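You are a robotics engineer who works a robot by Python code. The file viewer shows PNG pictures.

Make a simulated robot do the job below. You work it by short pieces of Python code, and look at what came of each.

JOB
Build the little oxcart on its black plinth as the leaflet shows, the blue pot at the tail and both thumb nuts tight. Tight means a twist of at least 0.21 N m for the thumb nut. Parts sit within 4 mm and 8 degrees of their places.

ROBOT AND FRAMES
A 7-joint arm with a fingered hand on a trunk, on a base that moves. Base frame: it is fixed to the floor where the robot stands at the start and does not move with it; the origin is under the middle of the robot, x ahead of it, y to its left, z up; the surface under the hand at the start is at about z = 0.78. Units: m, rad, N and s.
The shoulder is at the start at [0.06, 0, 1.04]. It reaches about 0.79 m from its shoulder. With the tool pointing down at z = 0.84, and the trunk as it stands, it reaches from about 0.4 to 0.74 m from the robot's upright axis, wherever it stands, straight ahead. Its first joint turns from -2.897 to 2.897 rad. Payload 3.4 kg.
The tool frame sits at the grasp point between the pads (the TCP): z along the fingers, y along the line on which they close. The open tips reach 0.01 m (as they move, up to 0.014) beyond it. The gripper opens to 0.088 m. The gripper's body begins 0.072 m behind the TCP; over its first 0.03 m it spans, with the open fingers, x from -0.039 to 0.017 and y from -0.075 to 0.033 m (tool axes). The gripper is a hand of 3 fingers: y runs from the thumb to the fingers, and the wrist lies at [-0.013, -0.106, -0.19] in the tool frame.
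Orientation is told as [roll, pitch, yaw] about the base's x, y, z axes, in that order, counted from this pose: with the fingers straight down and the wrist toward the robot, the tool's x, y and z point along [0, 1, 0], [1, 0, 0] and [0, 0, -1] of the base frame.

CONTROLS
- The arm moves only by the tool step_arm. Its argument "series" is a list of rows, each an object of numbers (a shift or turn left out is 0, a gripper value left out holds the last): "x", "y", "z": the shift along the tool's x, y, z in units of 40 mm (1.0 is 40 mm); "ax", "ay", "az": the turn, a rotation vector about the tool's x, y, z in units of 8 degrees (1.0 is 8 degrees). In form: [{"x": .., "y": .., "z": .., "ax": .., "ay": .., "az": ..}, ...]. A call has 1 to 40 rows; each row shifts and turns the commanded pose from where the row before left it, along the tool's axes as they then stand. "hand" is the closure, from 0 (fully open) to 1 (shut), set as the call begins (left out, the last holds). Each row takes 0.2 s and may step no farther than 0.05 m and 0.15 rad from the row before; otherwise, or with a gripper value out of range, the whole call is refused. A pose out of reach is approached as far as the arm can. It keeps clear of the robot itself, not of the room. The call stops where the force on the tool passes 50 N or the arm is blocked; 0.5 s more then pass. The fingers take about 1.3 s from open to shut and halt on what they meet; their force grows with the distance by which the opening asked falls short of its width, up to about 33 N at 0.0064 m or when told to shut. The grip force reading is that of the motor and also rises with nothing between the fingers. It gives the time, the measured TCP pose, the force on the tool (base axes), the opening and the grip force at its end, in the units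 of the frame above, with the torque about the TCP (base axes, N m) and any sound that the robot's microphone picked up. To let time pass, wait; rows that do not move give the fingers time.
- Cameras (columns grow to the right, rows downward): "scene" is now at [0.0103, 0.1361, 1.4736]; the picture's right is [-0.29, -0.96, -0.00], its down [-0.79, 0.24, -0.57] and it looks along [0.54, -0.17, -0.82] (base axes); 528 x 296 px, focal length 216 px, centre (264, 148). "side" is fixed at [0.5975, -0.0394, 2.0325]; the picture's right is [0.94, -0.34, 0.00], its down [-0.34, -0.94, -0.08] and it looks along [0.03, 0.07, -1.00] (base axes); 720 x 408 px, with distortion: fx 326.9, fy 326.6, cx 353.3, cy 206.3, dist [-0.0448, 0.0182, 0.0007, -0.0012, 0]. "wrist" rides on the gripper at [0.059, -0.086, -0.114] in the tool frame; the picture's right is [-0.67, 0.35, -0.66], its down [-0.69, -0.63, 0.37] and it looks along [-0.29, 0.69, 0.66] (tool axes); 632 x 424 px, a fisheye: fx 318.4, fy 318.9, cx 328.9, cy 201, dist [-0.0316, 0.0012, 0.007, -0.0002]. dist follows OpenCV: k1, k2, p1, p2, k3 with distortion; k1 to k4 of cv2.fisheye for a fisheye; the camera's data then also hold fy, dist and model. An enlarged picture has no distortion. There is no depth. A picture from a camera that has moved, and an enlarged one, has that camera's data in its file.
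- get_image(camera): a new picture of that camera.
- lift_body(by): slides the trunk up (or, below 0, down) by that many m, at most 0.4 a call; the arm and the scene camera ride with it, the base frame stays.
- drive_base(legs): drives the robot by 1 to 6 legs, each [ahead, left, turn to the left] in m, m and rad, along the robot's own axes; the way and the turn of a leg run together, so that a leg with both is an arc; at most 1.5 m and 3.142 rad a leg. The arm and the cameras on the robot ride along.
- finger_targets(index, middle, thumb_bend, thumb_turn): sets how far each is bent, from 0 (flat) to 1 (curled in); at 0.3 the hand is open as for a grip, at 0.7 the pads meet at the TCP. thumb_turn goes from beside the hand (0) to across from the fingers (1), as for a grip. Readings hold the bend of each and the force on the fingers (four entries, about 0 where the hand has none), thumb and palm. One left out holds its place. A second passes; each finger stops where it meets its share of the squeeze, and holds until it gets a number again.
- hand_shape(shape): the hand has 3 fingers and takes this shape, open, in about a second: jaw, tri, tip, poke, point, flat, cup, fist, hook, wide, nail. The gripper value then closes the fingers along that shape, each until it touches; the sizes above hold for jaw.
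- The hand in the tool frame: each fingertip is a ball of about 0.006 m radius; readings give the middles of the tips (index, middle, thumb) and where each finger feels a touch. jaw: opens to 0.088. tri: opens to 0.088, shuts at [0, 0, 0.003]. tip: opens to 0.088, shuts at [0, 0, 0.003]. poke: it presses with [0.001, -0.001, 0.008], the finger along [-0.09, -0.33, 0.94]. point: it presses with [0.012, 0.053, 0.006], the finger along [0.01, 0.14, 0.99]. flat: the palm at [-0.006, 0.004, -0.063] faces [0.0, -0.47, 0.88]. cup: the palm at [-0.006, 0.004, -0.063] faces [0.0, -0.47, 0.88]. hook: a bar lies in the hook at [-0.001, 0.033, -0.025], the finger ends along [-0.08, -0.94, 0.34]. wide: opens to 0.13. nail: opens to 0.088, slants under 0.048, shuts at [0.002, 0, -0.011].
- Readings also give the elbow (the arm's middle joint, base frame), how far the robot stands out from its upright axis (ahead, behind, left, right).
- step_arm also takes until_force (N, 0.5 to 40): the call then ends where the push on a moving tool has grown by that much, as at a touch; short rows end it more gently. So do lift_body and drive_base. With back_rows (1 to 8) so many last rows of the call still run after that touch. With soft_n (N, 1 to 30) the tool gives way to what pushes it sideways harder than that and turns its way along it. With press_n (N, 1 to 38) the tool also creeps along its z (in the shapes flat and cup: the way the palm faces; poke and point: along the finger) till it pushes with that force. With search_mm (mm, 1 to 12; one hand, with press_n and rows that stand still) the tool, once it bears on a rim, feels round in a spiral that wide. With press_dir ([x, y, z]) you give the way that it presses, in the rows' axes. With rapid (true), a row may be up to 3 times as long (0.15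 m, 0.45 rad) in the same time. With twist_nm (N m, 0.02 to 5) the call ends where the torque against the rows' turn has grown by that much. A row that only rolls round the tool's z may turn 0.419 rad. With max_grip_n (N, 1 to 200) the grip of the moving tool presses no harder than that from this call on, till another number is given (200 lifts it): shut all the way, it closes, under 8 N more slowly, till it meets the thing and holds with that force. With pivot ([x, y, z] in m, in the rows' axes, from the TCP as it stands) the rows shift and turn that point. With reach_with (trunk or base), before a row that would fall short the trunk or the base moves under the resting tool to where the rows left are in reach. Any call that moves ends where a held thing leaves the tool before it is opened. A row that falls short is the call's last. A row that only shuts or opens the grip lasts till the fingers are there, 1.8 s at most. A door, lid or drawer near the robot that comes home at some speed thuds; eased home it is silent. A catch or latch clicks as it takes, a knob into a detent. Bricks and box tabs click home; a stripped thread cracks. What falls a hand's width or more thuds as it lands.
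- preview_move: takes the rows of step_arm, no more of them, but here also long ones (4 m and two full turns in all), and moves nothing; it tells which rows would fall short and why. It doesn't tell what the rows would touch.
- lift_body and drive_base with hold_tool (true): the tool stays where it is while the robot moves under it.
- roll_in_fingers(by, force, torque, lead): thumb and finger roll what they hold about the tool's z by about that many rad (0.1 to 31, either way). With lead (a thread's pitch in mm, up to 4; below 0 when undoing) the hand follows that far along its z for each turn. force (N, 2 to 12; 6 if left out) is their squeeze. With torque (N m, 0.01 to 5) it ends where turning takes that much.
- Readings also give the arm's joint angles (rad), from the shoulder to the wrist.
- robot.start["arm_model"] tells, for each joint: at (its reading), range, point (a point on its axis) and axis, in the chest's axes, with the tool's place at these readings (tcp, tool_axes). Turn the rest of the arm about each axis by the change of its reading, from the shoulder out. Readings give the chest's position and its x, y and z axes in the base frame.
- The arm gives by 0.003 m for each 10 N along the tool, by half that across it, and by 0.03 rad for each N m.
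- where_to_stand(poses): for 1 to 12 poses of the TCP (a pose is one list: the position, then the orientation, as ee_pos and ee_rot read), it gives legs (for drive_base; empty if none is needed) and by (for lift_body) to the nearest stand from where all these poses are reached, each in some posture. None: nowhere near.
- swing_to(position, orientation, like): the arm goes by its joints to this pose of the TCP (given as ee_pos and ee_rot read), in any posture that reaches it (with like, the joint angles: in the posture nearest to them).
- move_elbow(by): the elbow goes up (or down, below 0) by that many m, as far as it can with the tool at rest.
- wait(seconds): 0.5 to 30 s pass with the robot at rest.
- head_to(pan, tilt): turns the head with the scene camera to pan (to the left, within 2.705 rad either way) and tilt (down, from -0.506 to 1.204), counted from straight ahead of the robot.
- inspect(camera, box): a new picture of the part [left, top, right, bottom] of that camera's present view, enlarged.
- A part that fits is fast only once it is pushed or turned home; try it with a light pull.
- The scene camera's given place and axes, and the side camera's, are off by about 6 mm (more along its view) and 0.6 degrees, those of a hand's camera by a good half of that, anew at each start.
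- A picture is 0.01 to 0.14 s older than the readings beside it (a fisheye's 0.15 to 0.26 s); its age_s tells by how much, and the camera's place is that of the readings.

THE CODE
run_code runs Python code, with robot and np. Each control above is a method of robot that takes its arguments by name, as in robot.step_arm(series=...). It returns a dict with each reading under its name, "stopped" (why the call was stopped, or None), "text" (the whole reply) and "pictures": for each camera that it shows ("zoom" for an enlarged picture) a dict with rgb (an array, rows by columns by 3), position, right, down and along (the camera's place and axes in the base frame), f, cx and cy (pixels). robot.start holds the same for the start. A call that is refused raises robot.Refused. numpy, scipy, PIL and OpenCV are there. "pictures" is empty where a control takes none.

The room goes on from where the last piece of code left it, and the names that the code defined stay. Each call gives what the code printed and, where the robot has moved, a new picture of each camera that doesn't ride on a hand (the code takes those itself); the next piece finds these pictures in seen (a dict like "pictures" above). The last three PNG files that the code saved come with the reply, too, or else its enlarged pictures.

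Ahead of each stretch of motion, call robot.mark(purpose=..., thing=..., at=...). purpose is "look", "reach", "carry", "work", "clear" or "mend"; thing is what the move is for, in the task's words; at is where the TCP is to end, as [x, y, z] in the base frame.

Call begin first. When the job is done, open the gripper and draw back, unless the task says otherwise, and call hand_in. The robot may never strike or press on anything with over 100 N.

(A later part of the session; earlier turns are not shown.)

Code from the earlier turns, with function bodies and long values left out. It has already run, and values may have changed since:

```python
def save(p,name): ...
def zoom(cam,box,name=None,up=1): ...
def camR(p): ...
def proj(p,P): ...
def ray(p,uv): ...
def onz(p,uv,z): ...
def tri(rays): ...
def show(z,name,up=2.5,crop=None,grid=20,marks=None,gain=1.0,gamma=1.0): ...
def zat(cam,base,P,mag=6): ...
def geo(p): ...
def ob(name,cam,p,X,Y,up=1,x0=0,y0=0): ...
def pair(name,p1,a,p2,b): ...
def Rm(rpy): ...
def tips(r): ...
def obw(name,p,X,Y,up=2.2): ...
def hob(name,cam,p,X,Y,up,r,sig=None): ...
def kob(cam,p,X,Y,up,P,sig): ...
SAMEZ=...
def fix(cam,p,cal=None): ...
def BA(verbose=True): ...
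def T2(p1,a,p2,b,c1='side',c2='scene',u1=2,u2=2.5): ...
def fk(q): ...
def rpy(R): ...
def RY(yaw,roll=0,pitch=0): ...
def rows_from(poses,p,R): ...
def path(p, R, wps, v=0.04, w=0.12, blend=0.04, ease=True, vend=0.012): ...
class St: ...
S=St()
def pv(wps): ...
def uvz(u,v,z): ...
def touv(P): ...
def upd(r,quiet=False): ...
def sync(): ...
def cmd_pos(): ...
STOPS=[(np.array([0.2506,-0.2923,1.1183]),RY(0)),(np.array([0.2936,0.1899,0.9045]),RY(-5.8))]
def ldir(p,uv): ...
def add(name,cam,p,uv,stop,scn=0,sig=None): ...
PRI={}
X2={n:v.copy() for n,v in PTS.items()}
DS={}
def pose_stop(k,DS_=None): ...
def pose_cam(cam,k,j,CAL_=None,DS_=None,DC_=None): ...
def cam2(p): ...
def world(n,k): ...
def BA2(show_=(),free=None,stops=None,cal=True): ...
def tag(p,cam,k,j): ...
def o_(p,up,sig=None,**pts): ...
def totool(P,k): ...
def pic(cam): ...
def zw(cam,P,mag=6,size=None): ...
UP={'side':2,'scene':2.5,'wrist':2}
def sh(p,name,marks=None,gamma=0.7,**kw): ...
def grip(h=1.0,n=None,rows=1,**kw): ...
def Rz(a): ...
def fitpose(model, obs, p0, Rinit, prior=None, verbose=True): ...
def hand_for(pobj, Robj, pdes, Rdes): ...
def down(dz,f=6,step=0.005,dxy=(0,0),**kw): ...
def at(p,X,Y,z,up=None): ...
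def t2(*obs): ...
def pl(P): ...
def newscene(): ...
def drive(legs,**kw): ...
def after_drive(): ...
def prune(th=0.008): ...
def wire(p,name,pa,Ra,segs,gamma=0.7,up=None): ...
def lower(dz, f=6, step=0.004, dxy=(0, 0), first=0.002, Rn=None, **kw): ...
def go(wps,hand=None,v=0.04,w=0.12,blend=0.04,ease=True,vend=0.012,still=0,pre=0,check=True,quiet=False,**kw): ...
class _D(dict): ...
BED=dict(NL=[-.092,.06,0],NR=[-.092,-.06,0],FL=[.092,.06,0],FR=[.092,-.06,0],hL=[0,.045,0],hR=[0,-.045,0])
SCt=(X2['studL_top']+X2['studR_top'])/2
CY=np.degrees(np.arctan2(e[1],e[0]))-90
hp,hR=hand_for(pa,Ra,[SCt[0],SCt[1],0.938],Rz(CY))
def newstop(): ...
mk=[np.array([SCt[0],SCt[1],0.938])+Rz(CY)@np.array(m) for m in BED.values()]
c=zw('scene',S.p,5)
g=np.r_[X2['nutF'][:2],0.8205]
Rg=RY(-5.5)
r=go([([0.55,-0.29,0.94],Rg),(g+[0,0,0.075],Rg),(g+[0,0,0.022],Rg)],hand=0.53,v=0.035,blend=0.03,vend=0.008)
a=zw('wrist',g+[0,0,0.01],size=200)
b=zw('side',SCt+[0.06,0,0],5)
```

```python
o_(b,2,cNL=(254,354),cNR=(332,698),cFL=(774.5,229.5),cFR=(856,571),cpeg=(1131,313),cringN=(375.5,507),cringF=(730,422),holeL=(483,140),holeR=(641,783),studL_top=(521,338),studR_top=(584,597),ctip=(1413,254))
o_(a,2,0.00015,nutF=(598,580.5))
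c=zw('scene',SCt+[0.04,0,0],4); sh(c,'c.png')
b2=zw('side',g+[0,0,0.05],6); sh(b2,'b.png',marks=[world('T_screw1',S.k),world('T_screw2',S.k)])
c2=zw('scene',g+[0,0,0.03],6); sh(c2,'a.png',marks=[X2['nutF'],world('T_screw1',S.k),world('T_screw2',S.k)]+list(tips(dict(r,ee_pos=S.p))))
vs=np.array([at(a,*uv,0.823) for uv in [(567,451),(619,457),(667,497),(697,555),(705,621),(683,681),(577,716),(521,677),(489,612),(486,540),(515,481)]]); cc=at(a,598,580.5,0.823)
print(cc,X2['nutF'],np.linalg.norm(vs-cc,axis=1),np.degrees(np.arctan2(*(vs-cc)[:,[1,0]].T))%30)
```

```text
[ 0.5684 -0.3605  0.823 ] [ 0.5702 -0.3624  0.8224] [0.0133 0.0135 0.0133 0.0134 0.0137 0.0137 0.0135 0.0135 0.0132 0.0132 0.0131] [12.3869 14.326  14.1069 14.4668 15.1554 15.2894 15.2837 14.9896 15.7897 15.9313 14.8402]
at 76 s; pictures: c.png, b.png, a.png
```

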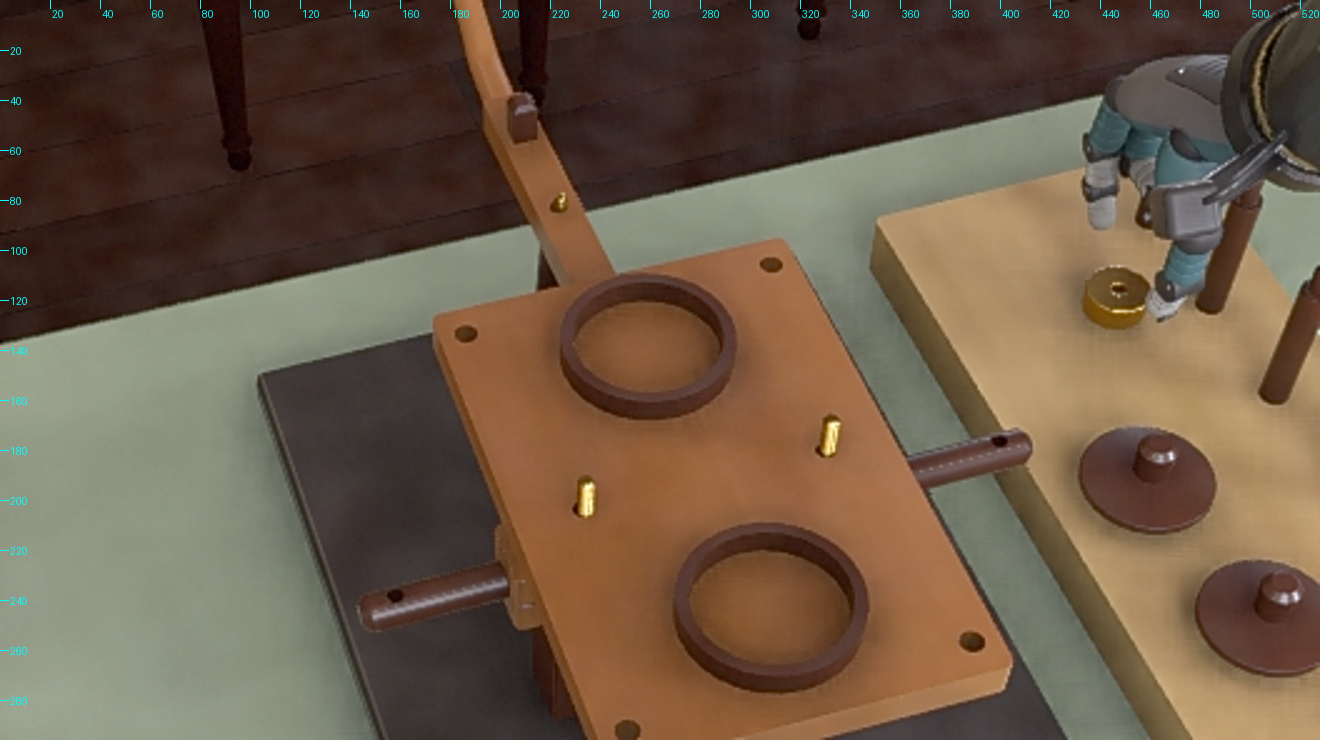

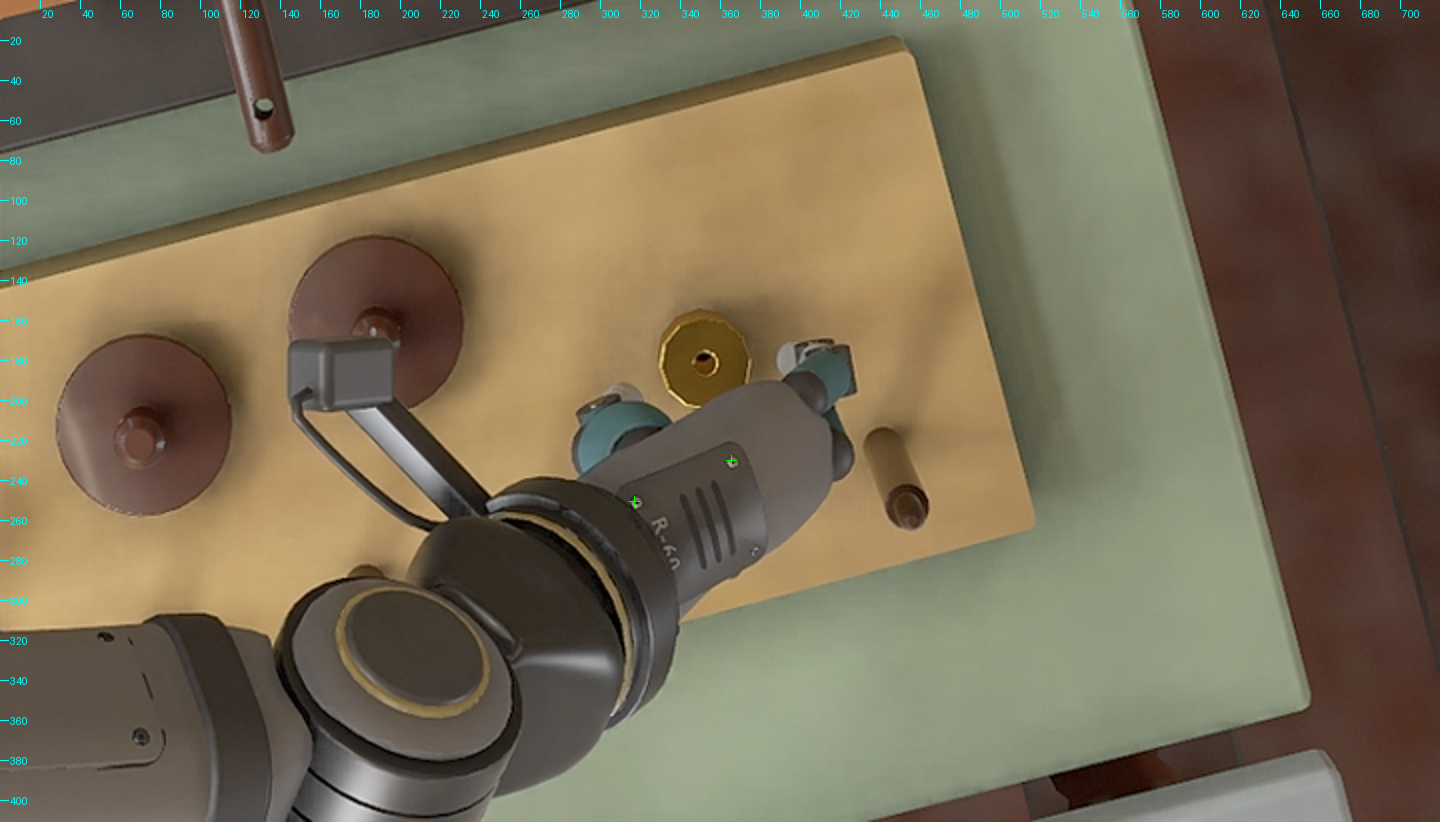

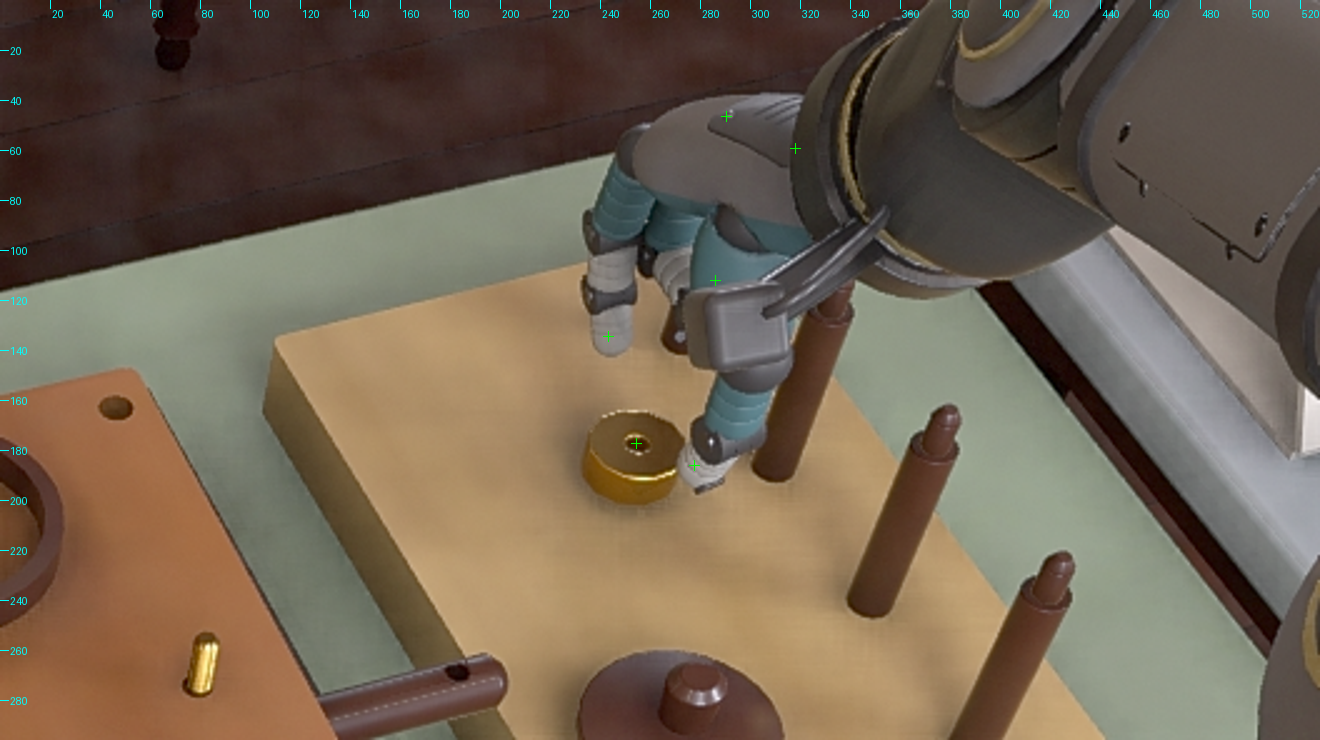

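```python
o_(c,2.5,cFL=(465.5,333),cFR=(770.5,264),cNR=(972.5,641),cNL=(627,730),cringF=(648,338),cringN=(771.5,599),cpeg=(524,98),holeL=(395,595),holeR=(1000,440),studL_top=(586,480),studR_top=(832,419))
o_(b2,2,T_screw1=(732,462.5),T_screw2=(636.5,503),nutF=(705,363)); o_(c2,2.5,nutF=(637,444),cFR=(116,407),T_screw1=(730,113),holeR=(458,672))
SAMEZ.append(['cNL','cNR','cFL','cFR'])
prune(); BA2(['nutF','cNL','cNR','cFL','cFR','cpeg','cringN','cringF','studL_top','studR_top','holeL','holeR'])
print(totool(X2['nutF'],S.k)); 
# nut height and tray top from the lower outline of the nut
for z in (0.808,0.810,0.812): print(z,np.linalg.norm((at(a,426,600,z)-X2['nutF'])[:2]),np.linalg.norm((at(a,461,700,z)-X2['nutF'])[:2]))
```

```text
cal {'side': array([-2. , -2. , -5.2, -0.6,  0.2,  2.7]), 'scene': array([ 3.4, -6.8, 12.3, -4.6, -0.8, -7.7]), 'wrist': array([ 2.1,  2.6,  1.7, -0.9, -2.3, -7.7])}
stops {11: array([ 2.6, -0.7, -0.7, -0.1,  0.3, -0.4]), 14: array([ 2.7, -1.5, -4. ,  1.4,  0.6,  1. ]), 17: array([-2.8, -2.2, -0. ,  0.3, -0.6,  0.9])}
studL_top [ 0.4901 -0.075   0.9188] [0.4 0.2 0.9 0.1 0.2 0.8 0.6 0.4 0.5 0.2] sd [0.5 0.5 1. ]
studR_top [ 0.4815 -0.1644  0.9184] [0.1 0.2 0.5 0.2 0.5 0.6 0.7 0.8 0.1] sd [0.5 0.5 1. ]
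nutF [ 0.57   -0.3622  0.8221] [0.  0.1 0.6 0.2 0.7 0.2 0.2 0.1 0.1 0.1 0.2] sd [0.6 0.6 1. ]
holeL [ 0.4974 -0.0063  0.8815] [0.3 0.1 0.4 0.1 0.1 0.2] sd [0.5 0.5 1. ]
holeR [ 0.4751 -0.2347  0.8818] [0.5 0.8 0.1 0.3 0.5 0.2] sd [0.5 0.5 1. ]
cNL [ 0.401  -0.0493  0.9035] [0.2 0.2] sd [0.5 0.5 1. ]
cNR [ 0.3879 -0.1684  0.9034] [0. 0.] sd [0.5 0.5 1. ]
cFL [ 0.5837 -0.0695  0.9034] [0.3 0.3] sd [0.5 0.5 1. ]
cFR [ 0.5706 -0.1884  0.9034] [0.1 0.2 0.1] sd [0.5 0.5 1. ]
cpeg [ 0.6888 -0.1379  0.9086] [0.4 0.4] sd [0.6 0.6 1.1]
cringN [ 0.4243 -0.1121  0.9118] [0.1 0.1] sd [0.5 0.5 1.1]
cringF [ 0.5474 -0.1257  0.9118] [0. 0.] sd [0.5 0.5 1.1]
[ 0.0008 -0.0007  0.0213]
0.808 0.011391926022819267 0.012049167784340639
0.81 0.012572217154991799 0.01312879860445346
0.812 0.013771610790697839 0.014243731844670383
at 76 s; pictures: none, as the robot has not moved
```

```python
Rg=RY(0); g=np.r_[X2['nutF'][:2],0.8203]-DS[S.k][3:]*[1,1,0.5]
r=go([(g,Rg)],v=0.008,vend=0.005,w=0.05)
r=grip(1.0,10)
newstop()
a=zw('wrist',g,size=130); sh(a,'a.png',marks=[X2['nutF']])
```

```text
t 77.4 stop None pos [0.5693, -0.3626, 0.8195] rot [ 0.   0.  -0.1] F [0.3, 0.7, 0.6] T [0.02, 0.01, 0.0] gap 0.0398 grip 0.0
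  q [1.056, 1.108, 0.658, 1.15, -0.131, 0.562, -0.852] ff [0.0, 0.0, 0.0, 0.0, 0.0, 0.1] tips [[-0.0006, 0.0266, 0.0034], [-0.0072, -0.0019, -0.0399], [0.0005, -0.0269, 0.0031]] chest [0.0386, -0.004, 1.0387]
  > joints allow a turn about the tool's z of: [2.094, -0.524]
t 79.0 stop None pos [0.5691, -0.3627, 0.8192] rot [ 0.   0.  -0.1] F [-0.1, -0.5, -0.6] T [0.0, 0.03, -0.01] gap 0.0223 grip 10.1
  q [1.058, 1.11, 0.658, 1.15, -0.131, 0.562, -0.852] ff [9.2, 0.0, 0.0, 0.0, 9.2, 0.1] tips [[0.0004, 0.0177, 0.003], [-0.0075, -0.0033, -0.0448], [-0.0001, -0.018, 0.0021]] chest [0.0387, -0.004, 1.0387]
  > mean force: [0.21, 0.18, -0.06]
  > touch: [[0.0004, 0.0127, 0.0028], -, [0.0005, -0.0136, 0.0029]]
  > joints allow a turn about the tool's z of: [2.094, -0.524]
at 79 s; pictures: scene, side, a.png
```

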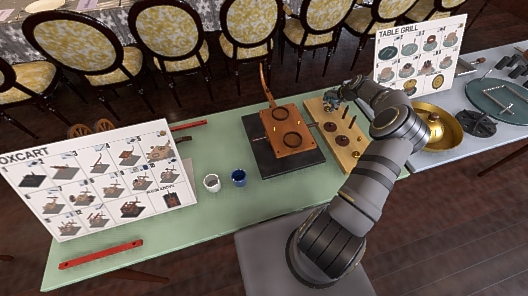

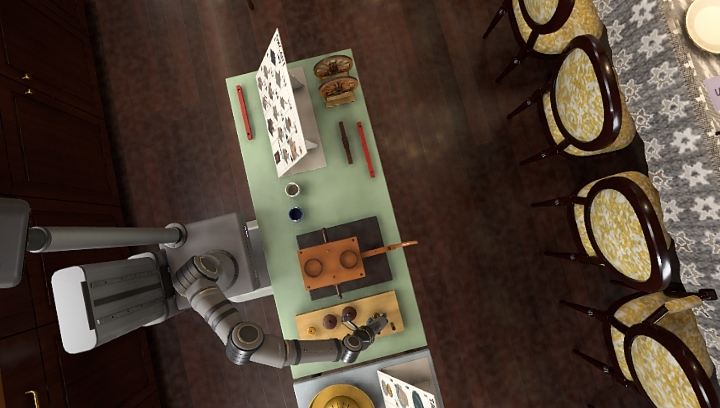

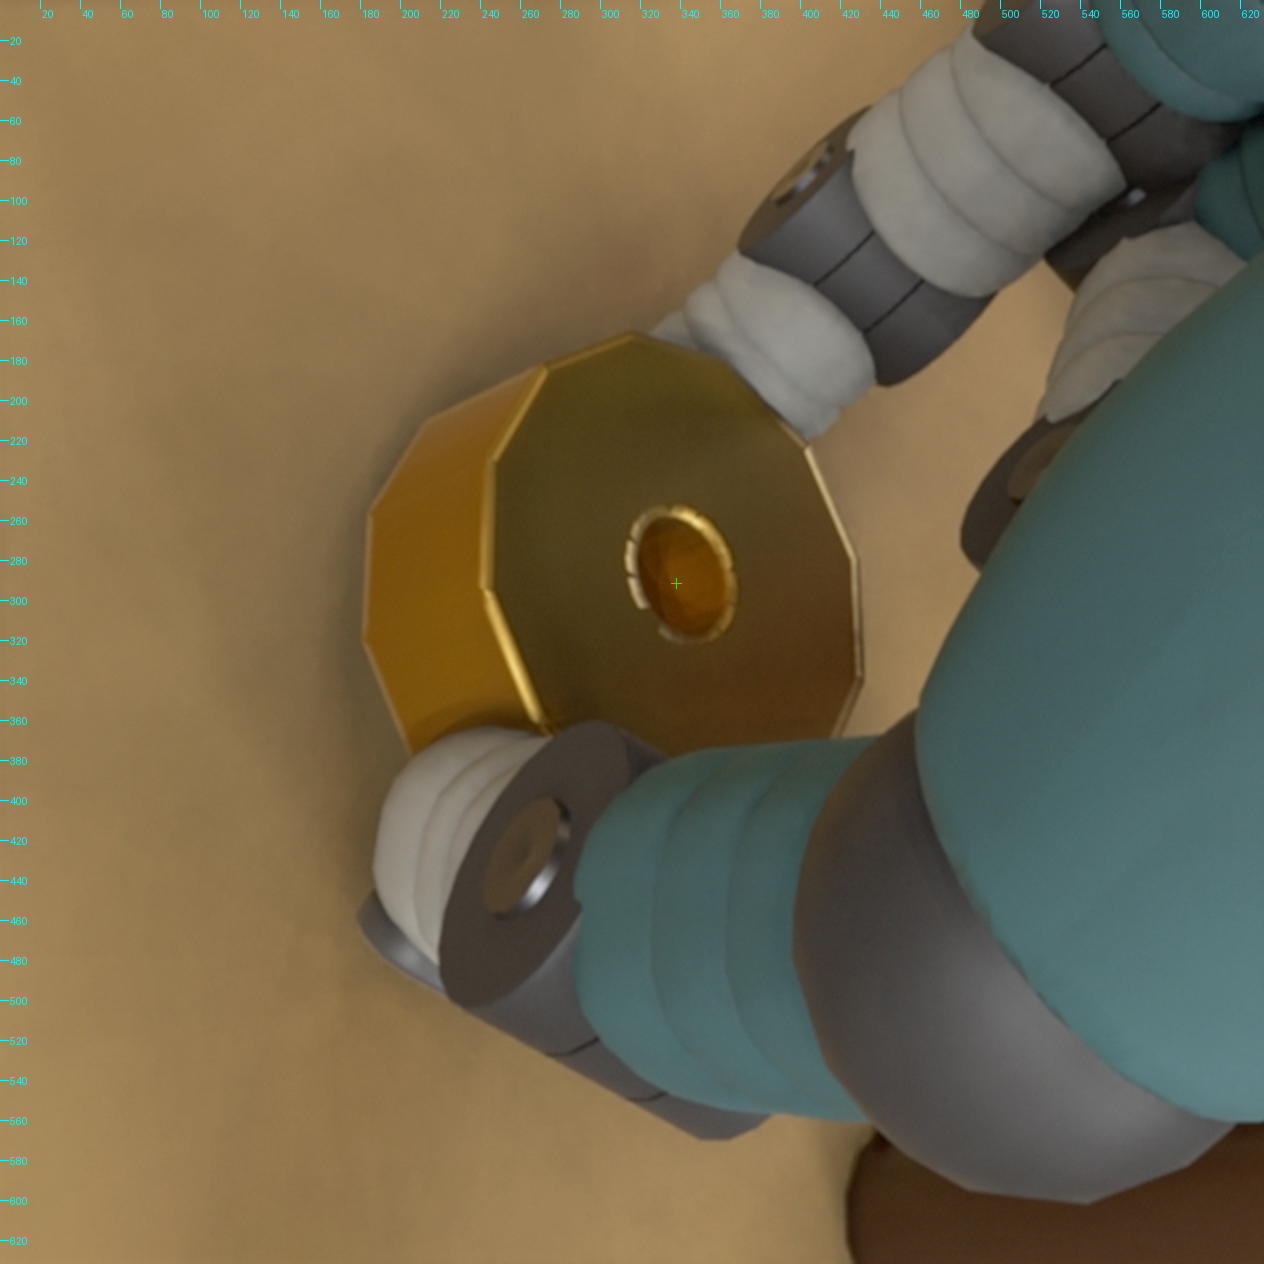

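```python
st=X2['studR_top']
for yw in (-30,0,20,40):
    Rp=RY(yw); hp=np.r_[st[:2],0.94]
    ps=path(S.p,S.R,[(S.p+[0,0.005,0.10],S.R),(hp+[0.01,-0.03,0.02],Rp),(hp,Rp),(hp-[0,0,0.026],Rp)],v=0.035)
    res=[]
    for turn in (30,60,90,120):
        n=int(turn/15); ps2=ps+[(ps[-1][0],RY(yw-turn*(i+1)/n)) for i in range(n)]
        t=robot.preview_move(series=rows_from(ps2,S.p,S.R))['text']; res.append('ok' if 'every row' in t else t.split('\n')[0][:90])
    print(yw,len(ps),res)
```

```text
-30 12 ['ok', 'ok', 'ok', 'ok']
0 12 ['ok', 'ok', 'ok', 'ok']
20 12 ['ok', 'ok', 'ok', 'ok']
40 13 ['ok', 'ok', 'ok', 'ok']
at 79 s; pictures: scene, side
```

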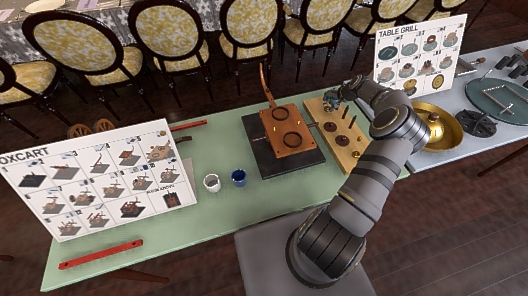

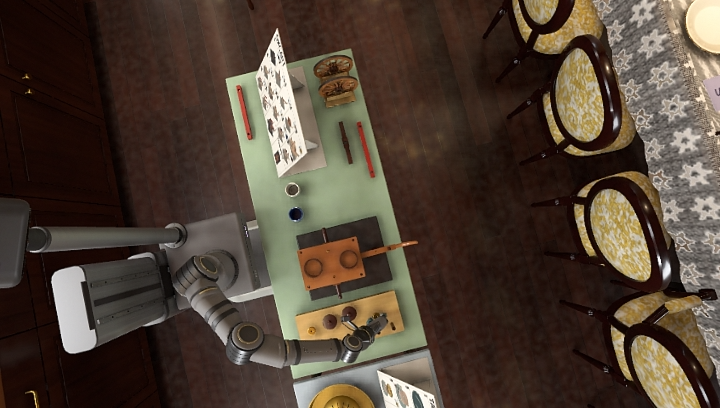

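```python
Rp=RY(10); hp=np.r_[st[:2],0.946]
robot.mark(purpose='carry',thing='thumb nut',at=[st[0],st[1],0.929])
r=go([(S.p+[0,0.005,0.10],None),(hp+[0.012,-0.035,0.02],Rp),(hp+[0,0,0.012],Rp),(hp,Rp)],v=0.035,blend=0.03,vend=0.006,still=1)
newstop()
a=zw('wrist',S.p+[0,0,-0.015],size=170); sh(a,'a.png',marks=[st,np.r_[st[:2],0.9034],np.r_[st[:2],0.948]])
b=zw('side',S.p,6); sh(b,'b.png',marks=[world('T_screw1',S.k),world('T_screw2',S.k),np.r_[st[:2],0.948]])
c=zw('scene',S.p,6); sh(c,'c.png',marks=[world('T_screw1',S.k),st,np.r_[st[:2],0.948],X2['studL_top'],X2['cFL']])
```

```text
t 82.5 stop None pos [0.4792, -0.165, 0.9446] rot [-0.2 -0.1 10.1] F [0.0, -0.2, -0.3] T [0.0, 0.0, -0.03] gap 0.0221 grip 10.1
  q [1.635, 0.342, 1.258, 2.086, 0.223, 0.461, -0.929] ff [8.9, 0.1, 0.0, 0.0, 9.0, 0.0] tips [[0.0004, 0.0177, 0.003], [-0.0067, -0.0015, -0.0491], [-0.0001, -0.018, 0.0021]] chest [0.0384, -0.0036, 1.0386]
  > touch: [[-0.0001, 0.0128, 0.0026], -, [0.001, -0.0132, 0.0016]]
  > joints allow a turn about the tool's z of: [0.349, -2.793]
at 82 s; pictures: scene, side, a.png, b.png, c.png
```

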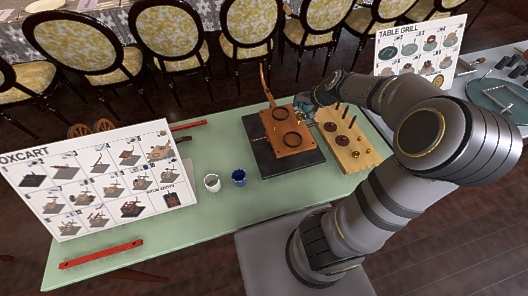

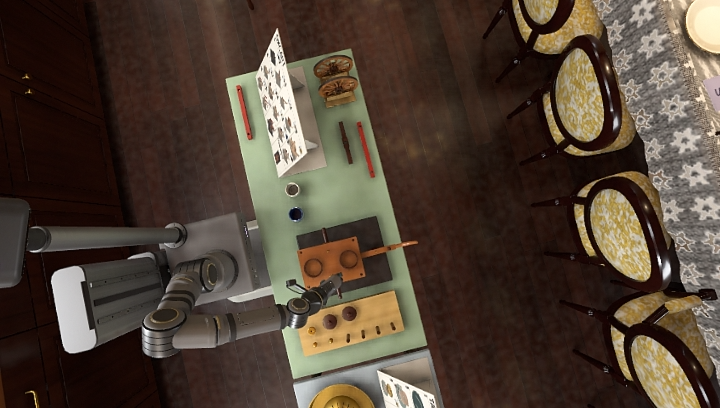

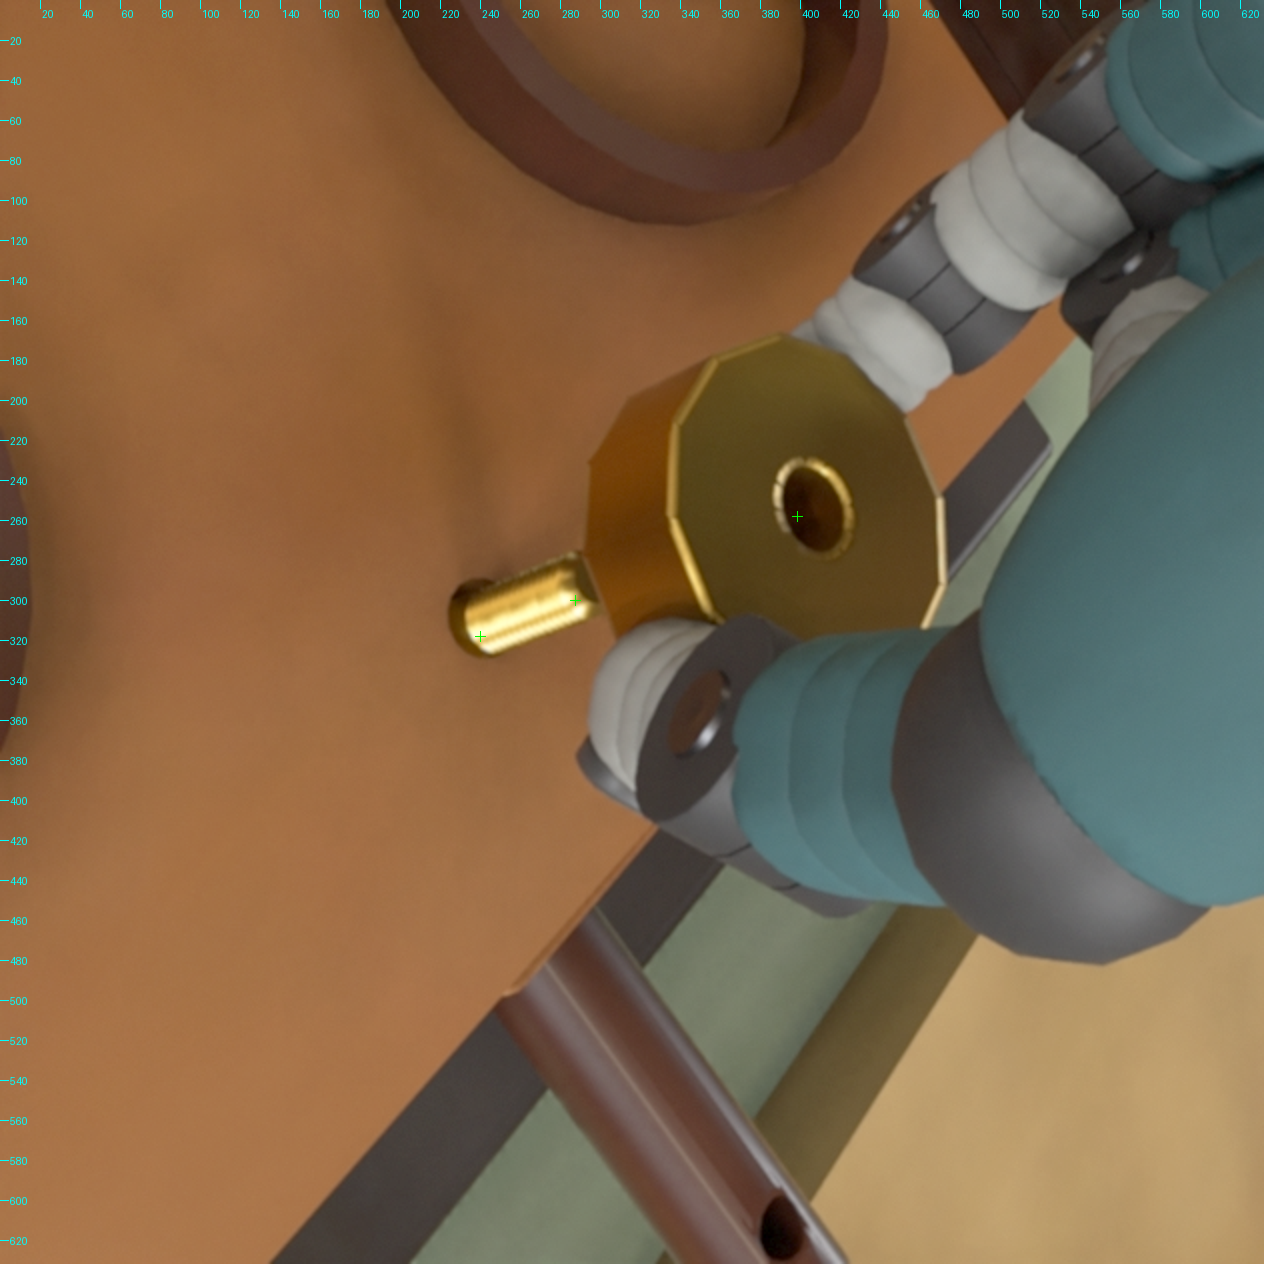

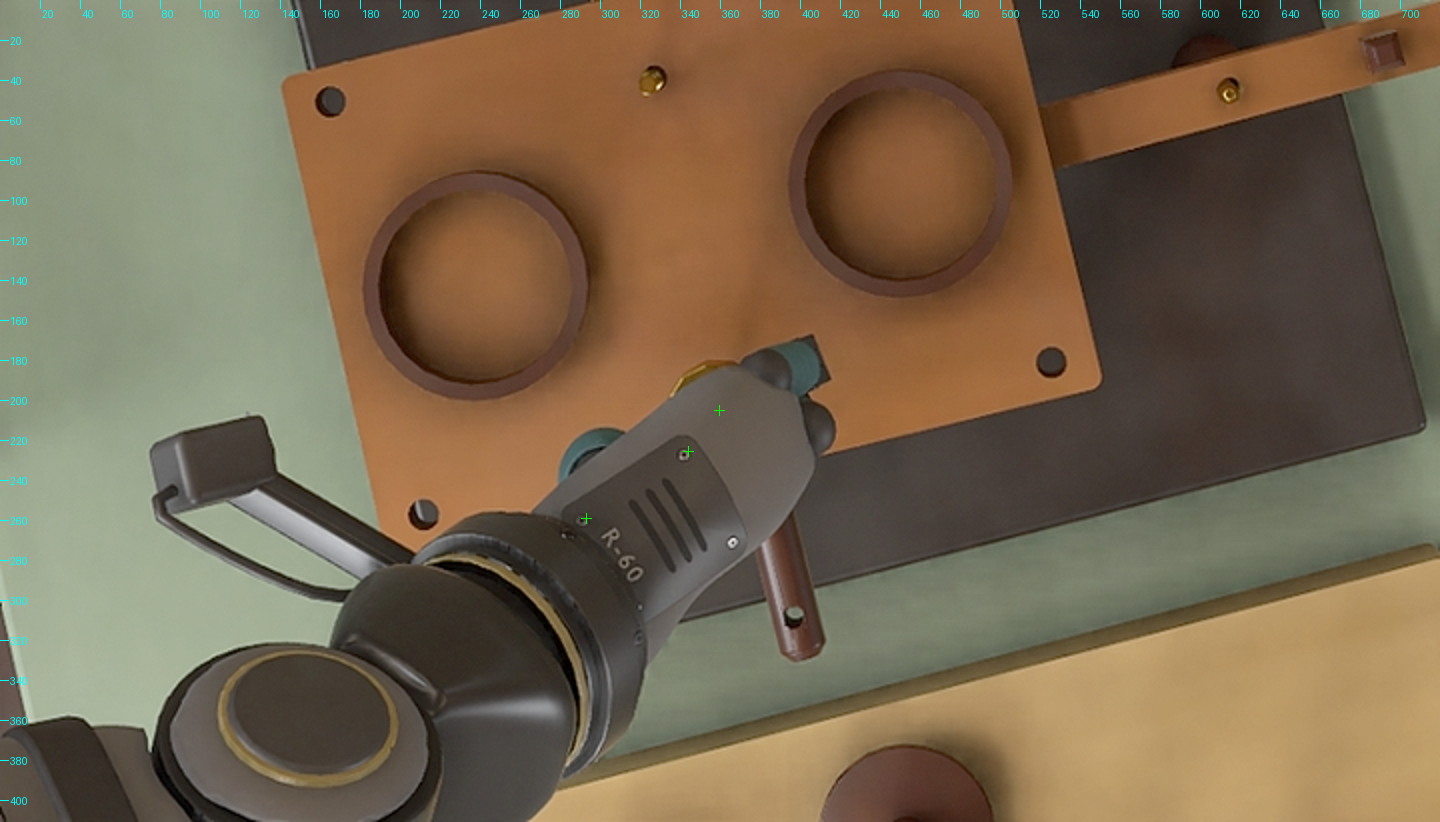

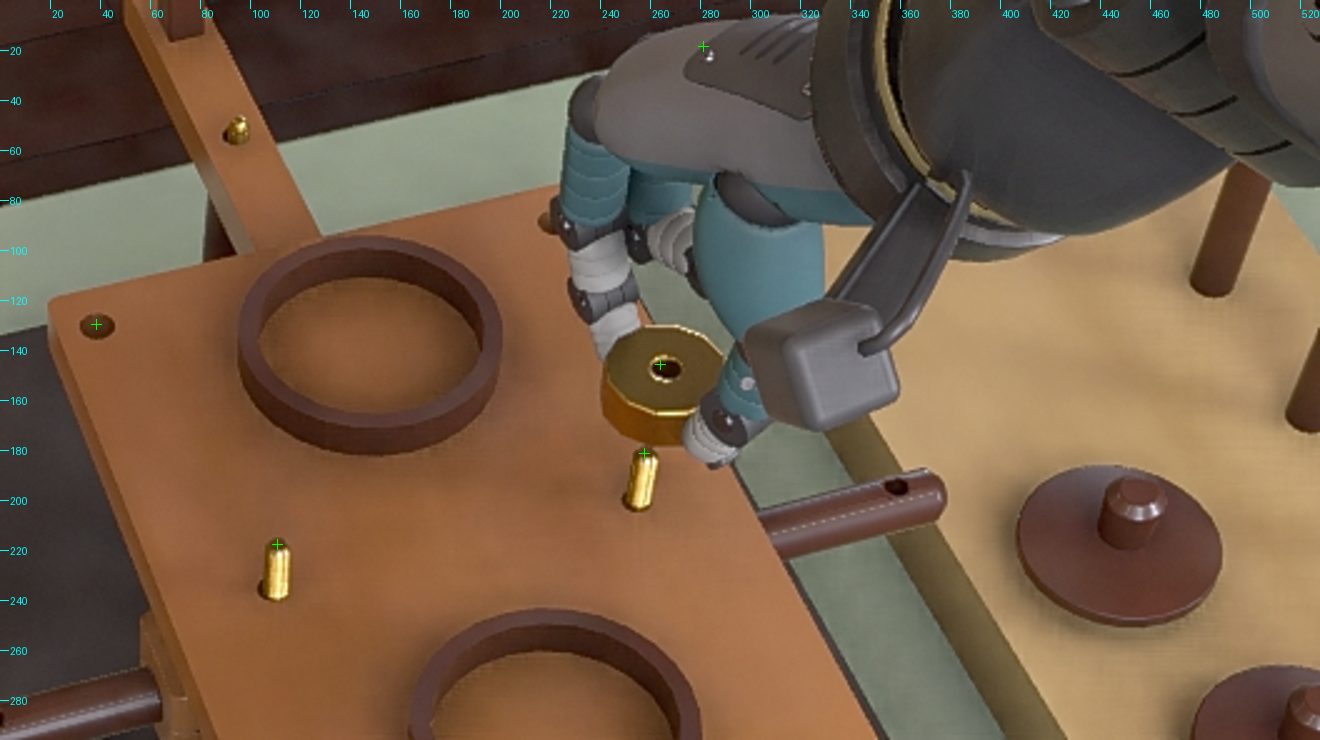

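```python
PRI['studR_base']=(np.r_[X2['studR_top'][:2],0.9034],0.0003); PRI['studL_base']=(np.r_[X2['studL_top'][:2],0.9034],0.0003)
o_(a,2,0.00015,studR_base=(489,618),T_nut1=(813.5,506.5)); o_(a,2,0.0004,holeR=(783,1227))
o_(b,2,T_screw1=(683.5,454.5),T_screw2=(582,520.5)); o_(c,2.5,T_nut1=(665,368),T_screw1=(709,55),cFL=(97,325),holeR=(896,486),studR_base=(638,503),studL_base=(277,593))
prune(); BA2(['T_nut1','studR_base','studR_top'])
pn=world('T_nut1',S.k); print(pn, X2['studR_base'][:2]-pn[:2])
```

```text
cal {'side': array([-2.1, -1.9, -5.5, -0.5, -0.2,  1.6]), 'scene': array([ 3.4, -6.8, 12. , -4.7, -1.6, -8.4]), 'wrist': array([ 2.3,  2.5,  1.5, -0.5, -2.5, -8.2])}
stops {14: array([ 2.6, -2.1, -4.2,  1.6,  0.5,  1.2]), 17: array([-3.2, -2.7,  0.1,  0.6, -0.6,  1.2]), 19: array([-0.2,  3.2, -0. , -1.6, -0.4, -0.9])}
studR_top [ 0.4817 -0.1645  0.9194] [0.1 0.2 0.5 0.2 0.5 0.7 0.6 0.7 0. ] sd [0.4 0.4 0.7]
studR_base [ 0.4815 -0.1643  0.9033] [0.1 0.4] sd [0.3 0.2 0.3]
T_nut1 [-0.0008  0.0016 -0.0028] [0. 0.] sd [1.3 1.7 2.3]
[ 0.4816 -0.1653  0.9479] [-0.0001  0.001 ]
at 82 s; pictures: none, as the robot has not moved
```

```python
def nutmodel(rad=0.0135,h=0.0125):
    M={'c':[0,0,0]}
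    for i in range(12):
        t=np.radians(15+30*i); M['v%d'%i]=[rad*np.cos(t),rad*np.sin(t),-0.0002]; M['o%d'%i]=[0.014*np.cos(t),0.014*np.sin(t),-0.0006]; M['b%d'%i]=[0.014*np.cos(t),0.014*np.sin(t),-h+0.0005]
    return M
NUT=nutmodel()
def autoname(model,p,pa,Ra,xy,pref):
    ns=[n for n in model if n.startswith(pref)]; uv=proj(cam2(p),np.array([pa+Ra@np.array(model[n]) for n in ns]))*UP[p['cam']]
    return [(p,ns[int(np.argmin(np.linalg.norm(uv-q,axis=1)))],*q) for q in xy]
Rn=Rz(10)
obsN=[(a,'c',813.5,506.5),(c,'c',665,368)]+autoname(NUT,a,pn,Rn,[(783,336),(716,360),(677,425),(673,517),(711,613),(941,498),(941,585),(904,416)],'v')+autoname(NUT,b,pn,Rn,[(670,395),(683,375),(706,361)],'o')+autoname(NUT,a,pn,Rn,[(625,399),(589,463)],'b')
pa,Ra=fitpose(NUT,obsN,pn,Rn,prior=[.03,.03,.1,.01,.01,.01]); print(totool(pa,S.k),X2['studR_base'][:2]-(pa+Ra@[0,0,-0.0125])[:2])
```

```text
pose [ 0.4809 -0.1651  0.949 ] rpy [-0.77 -0.99  7.75] res mm [0.18, 0.32, 0.19, 0.12, 0.03, 0.04, 0.27, 0.08, 0.15, 0.21, 0.67, 0.17, 0.52, 0.12, 0.5] sd [0.4  0.42 0.26] [0.14 0.08 0.18]
[-0.0004  0.0009 -0.0038] [0.0004 0.0009]
at 82 s; pictures: none, as the robot has not moved
```

```python
z0=S.p[2]
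r=lower(0.028,f=3,step=0.003,dxy=(0.0004,0.0009),first=0.005)
newstop(); print('down',z0-S.p[2])
a=zw('wrist',S.p+[0,0,-0.005],size=150); sh(a,'a.png',marks=[X2['studR_base']])
c=zw('scene',S.p,6); sh(c,'c.png',marks=[X2['studR_base'],X2['cFL']])
```

```text
t 85.1 stop stopped in row 9: the force on the tool changed by as much as was asked; the commanded pose now lies on the row's line, as far along as the tool got pos [0.48, -0.1638, 0.9192] rot [-0.2 -0.1 10.1] F [-2.3, -0.9, 0.6] T [-0.02, 0.04, -0.01] gap 0.0218 grip 9.6
  q [1.534, 0.405, 1.161, 2.108, 0.173, 0.379, -0.92] ff [8.8, 0.0, 0.0, 0.0, 10.4, 0.1] tips [[0.0, 0.016, 0.0028], [-0.0067, -0.0015, -0.0491], [-0.0001, -0.018, 0.0021]] chest [0.0384, -0.0029, 1.037]
  > touch: [[-0.0006, 0.0129, 0.0028], -, [0.0, -0.0133, 0.0017]]
  > joints allow a turn about the tool's z of: [0.349, -2.967]
  > stopped in row 9: the force on the tool changed by as much as was asked; the commanded pose now lies on the row's line, as far along as the tool got
cmd [ 0.4823 -0.1636  0.9189] [ 0.0048 -0.0069  9.9775]
down 0.027066334085438237
at 85 s; pictures: scene, side, a.png, c.png
```

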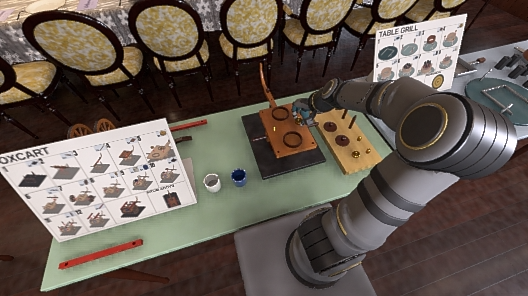

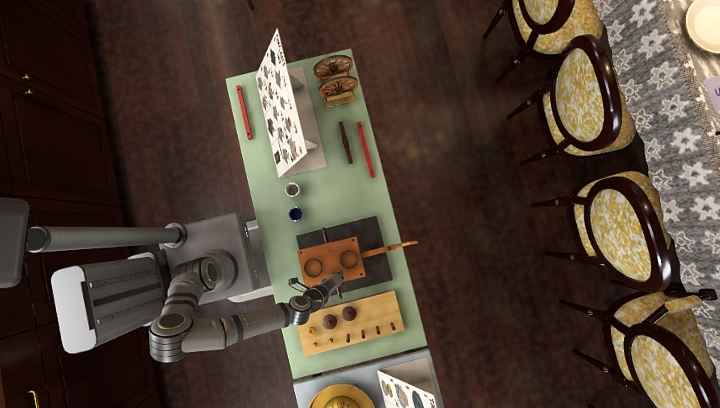

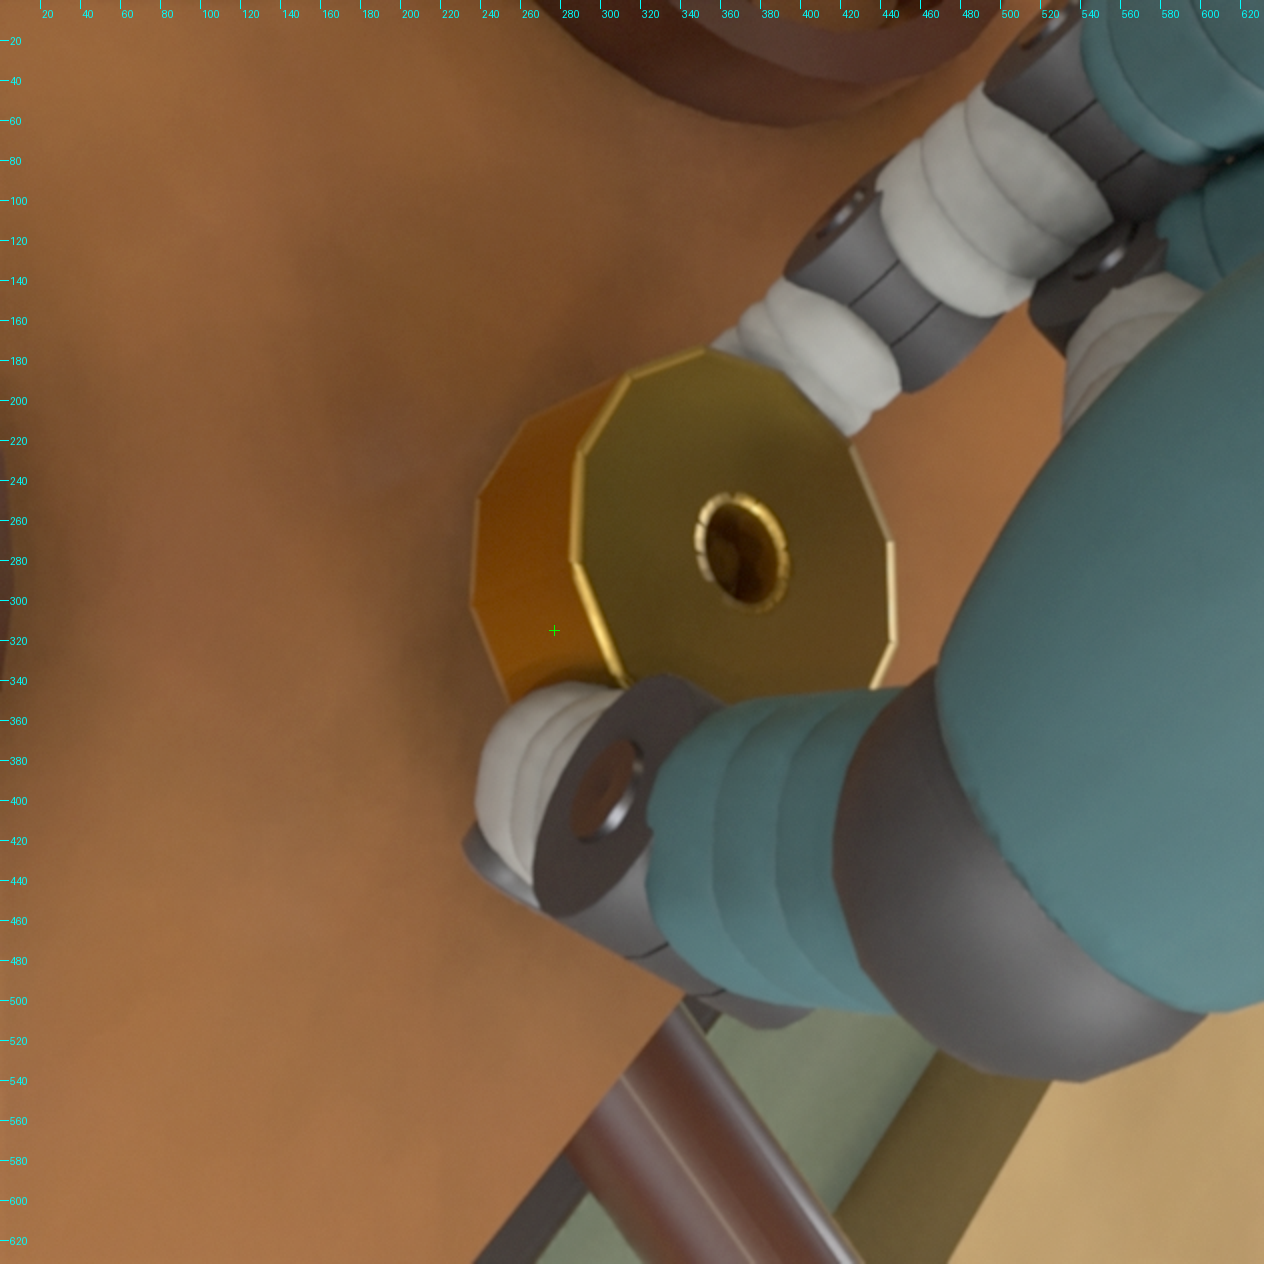

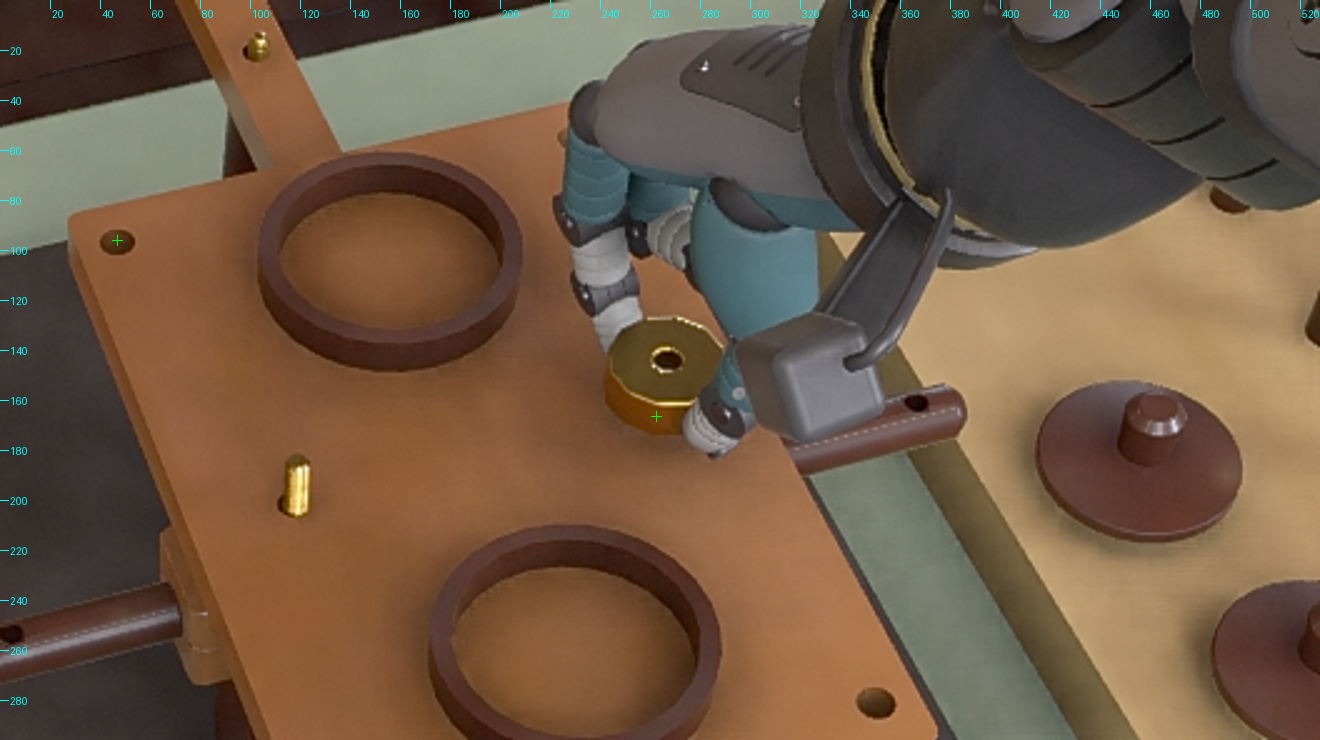

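```python
z0=S.p[2]
r=lower(0.005,f=3,step=0.0015,dxy=(-0.0008,-0.0003),first=0.0003)
print('down',z0-S.p[2])
```

```text
t 86.5 stop stopped in row 4: the force on the tool changed by as much as was asked; the commanded pose now lies on the row's line, as far along as the tool got pos [0.4797, -0.1638, 0.9192] rot [-0.2 -0.1 10.1] F [1.3, -0.2, 1.4] T [-0.02, -0.01, 0.0] gap 0.0218 grip 9.8
  q [1.541, 0.403, 1.166, 2.112, 0.176, 0.379, -0.923] ff [10.0, 0.0, 0.1, 0.0, 9.1, 0.1] tips [[0.0, 0.016, 0.0028], [-0.0067, -0.0015, -0.0491], [-0.0001, -0.018, 0.0021]] chest [0.0388, -0.0029, 1.037]
  > touch: [[0.0005, 0.0138, 0.0025], -, [0.0, -0.0133, 0.0023]]
  > joints allow a turn about the tool's z of: [0.349, -2.967]
  > stopped in row 4: the force on the tool changed by as much as was asked; the commanded pose now lies on the row's line, as far along as the tool got
cmd [ 0.4816 -0.164   0.9183] [ 0.0179 -0.0179  9.9744]
down 0.0005992583406888574
at 86 s; pictures: scene, side
```

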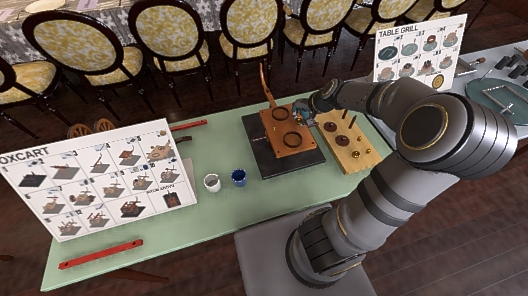

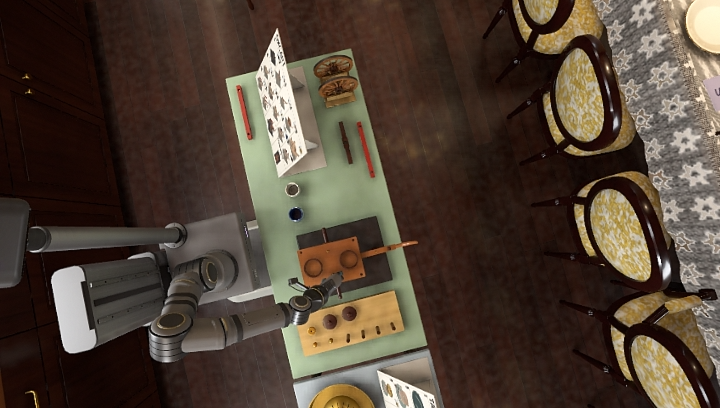

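```python
def nutz(cxy,stud,p):
    # height at which the ray through the nut's hole meets the stud's axis
    o,dd=ray(cam2(p),np.array(cxy,float)/UP[p['cam']]); P,e=tri([(o,dd),(X2[stud],np.array([0,0,1.]))]); return round(P[2],4),round(e[0]*2,4)
print(nutz((666,359),'studR_base',c),nutz((741,552),'studR_base',a))
robot.mark(purpose='work',thing='thumb nut',at=[st[0],st[1],0.913])
r=upd(robot.roll_in_fingers(by=12.5,force=6,torque=0.28,lead=1.25))
after_drive(); newstop()
a=zw('wrist',S.p+[0,0,-0.005],size=150); sh(a,'a.png',marks=[X2['studR_base']])
c=zw('scene',S.p,6); sh(c,'c.png',marks=[X2['studR_base'],X2['cFL']])
```

```text
(np.float64(0.9232), np.float64(0.0002)) (np.float64(0.9238), np.float64(0.0005))
t 122.5 stop None pos [0.4819, -0.164, 0.9161] rot [-0.2 -0.1 10.1] F [0.6, 0.5, 0.0] T [-0.02, -0.01, 0.0] gap 0.0291 grip 0.0
  q [1.536, 0.408, 1.161, 2.117, 0.173, 0.37, -0.923] ff [0.0, 0.0, 0.0, 0.0, 0.1, 0.0] tips [[0.0058, 0.0201, 0.0032], [-0.0064, -0.0028, -0.042], [-0.0062, -0.0198, 0.0029]] chest [0.0387, -0.0029, 1.037]
  > fingers rolled: 12.462
  > strokes: 18
cmd [ 0.4816 -0.164   0.916 ] [ 0.0059 -0.001   9.9755]
at 123 s; pictures: scene, side, a.png, c.png
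```

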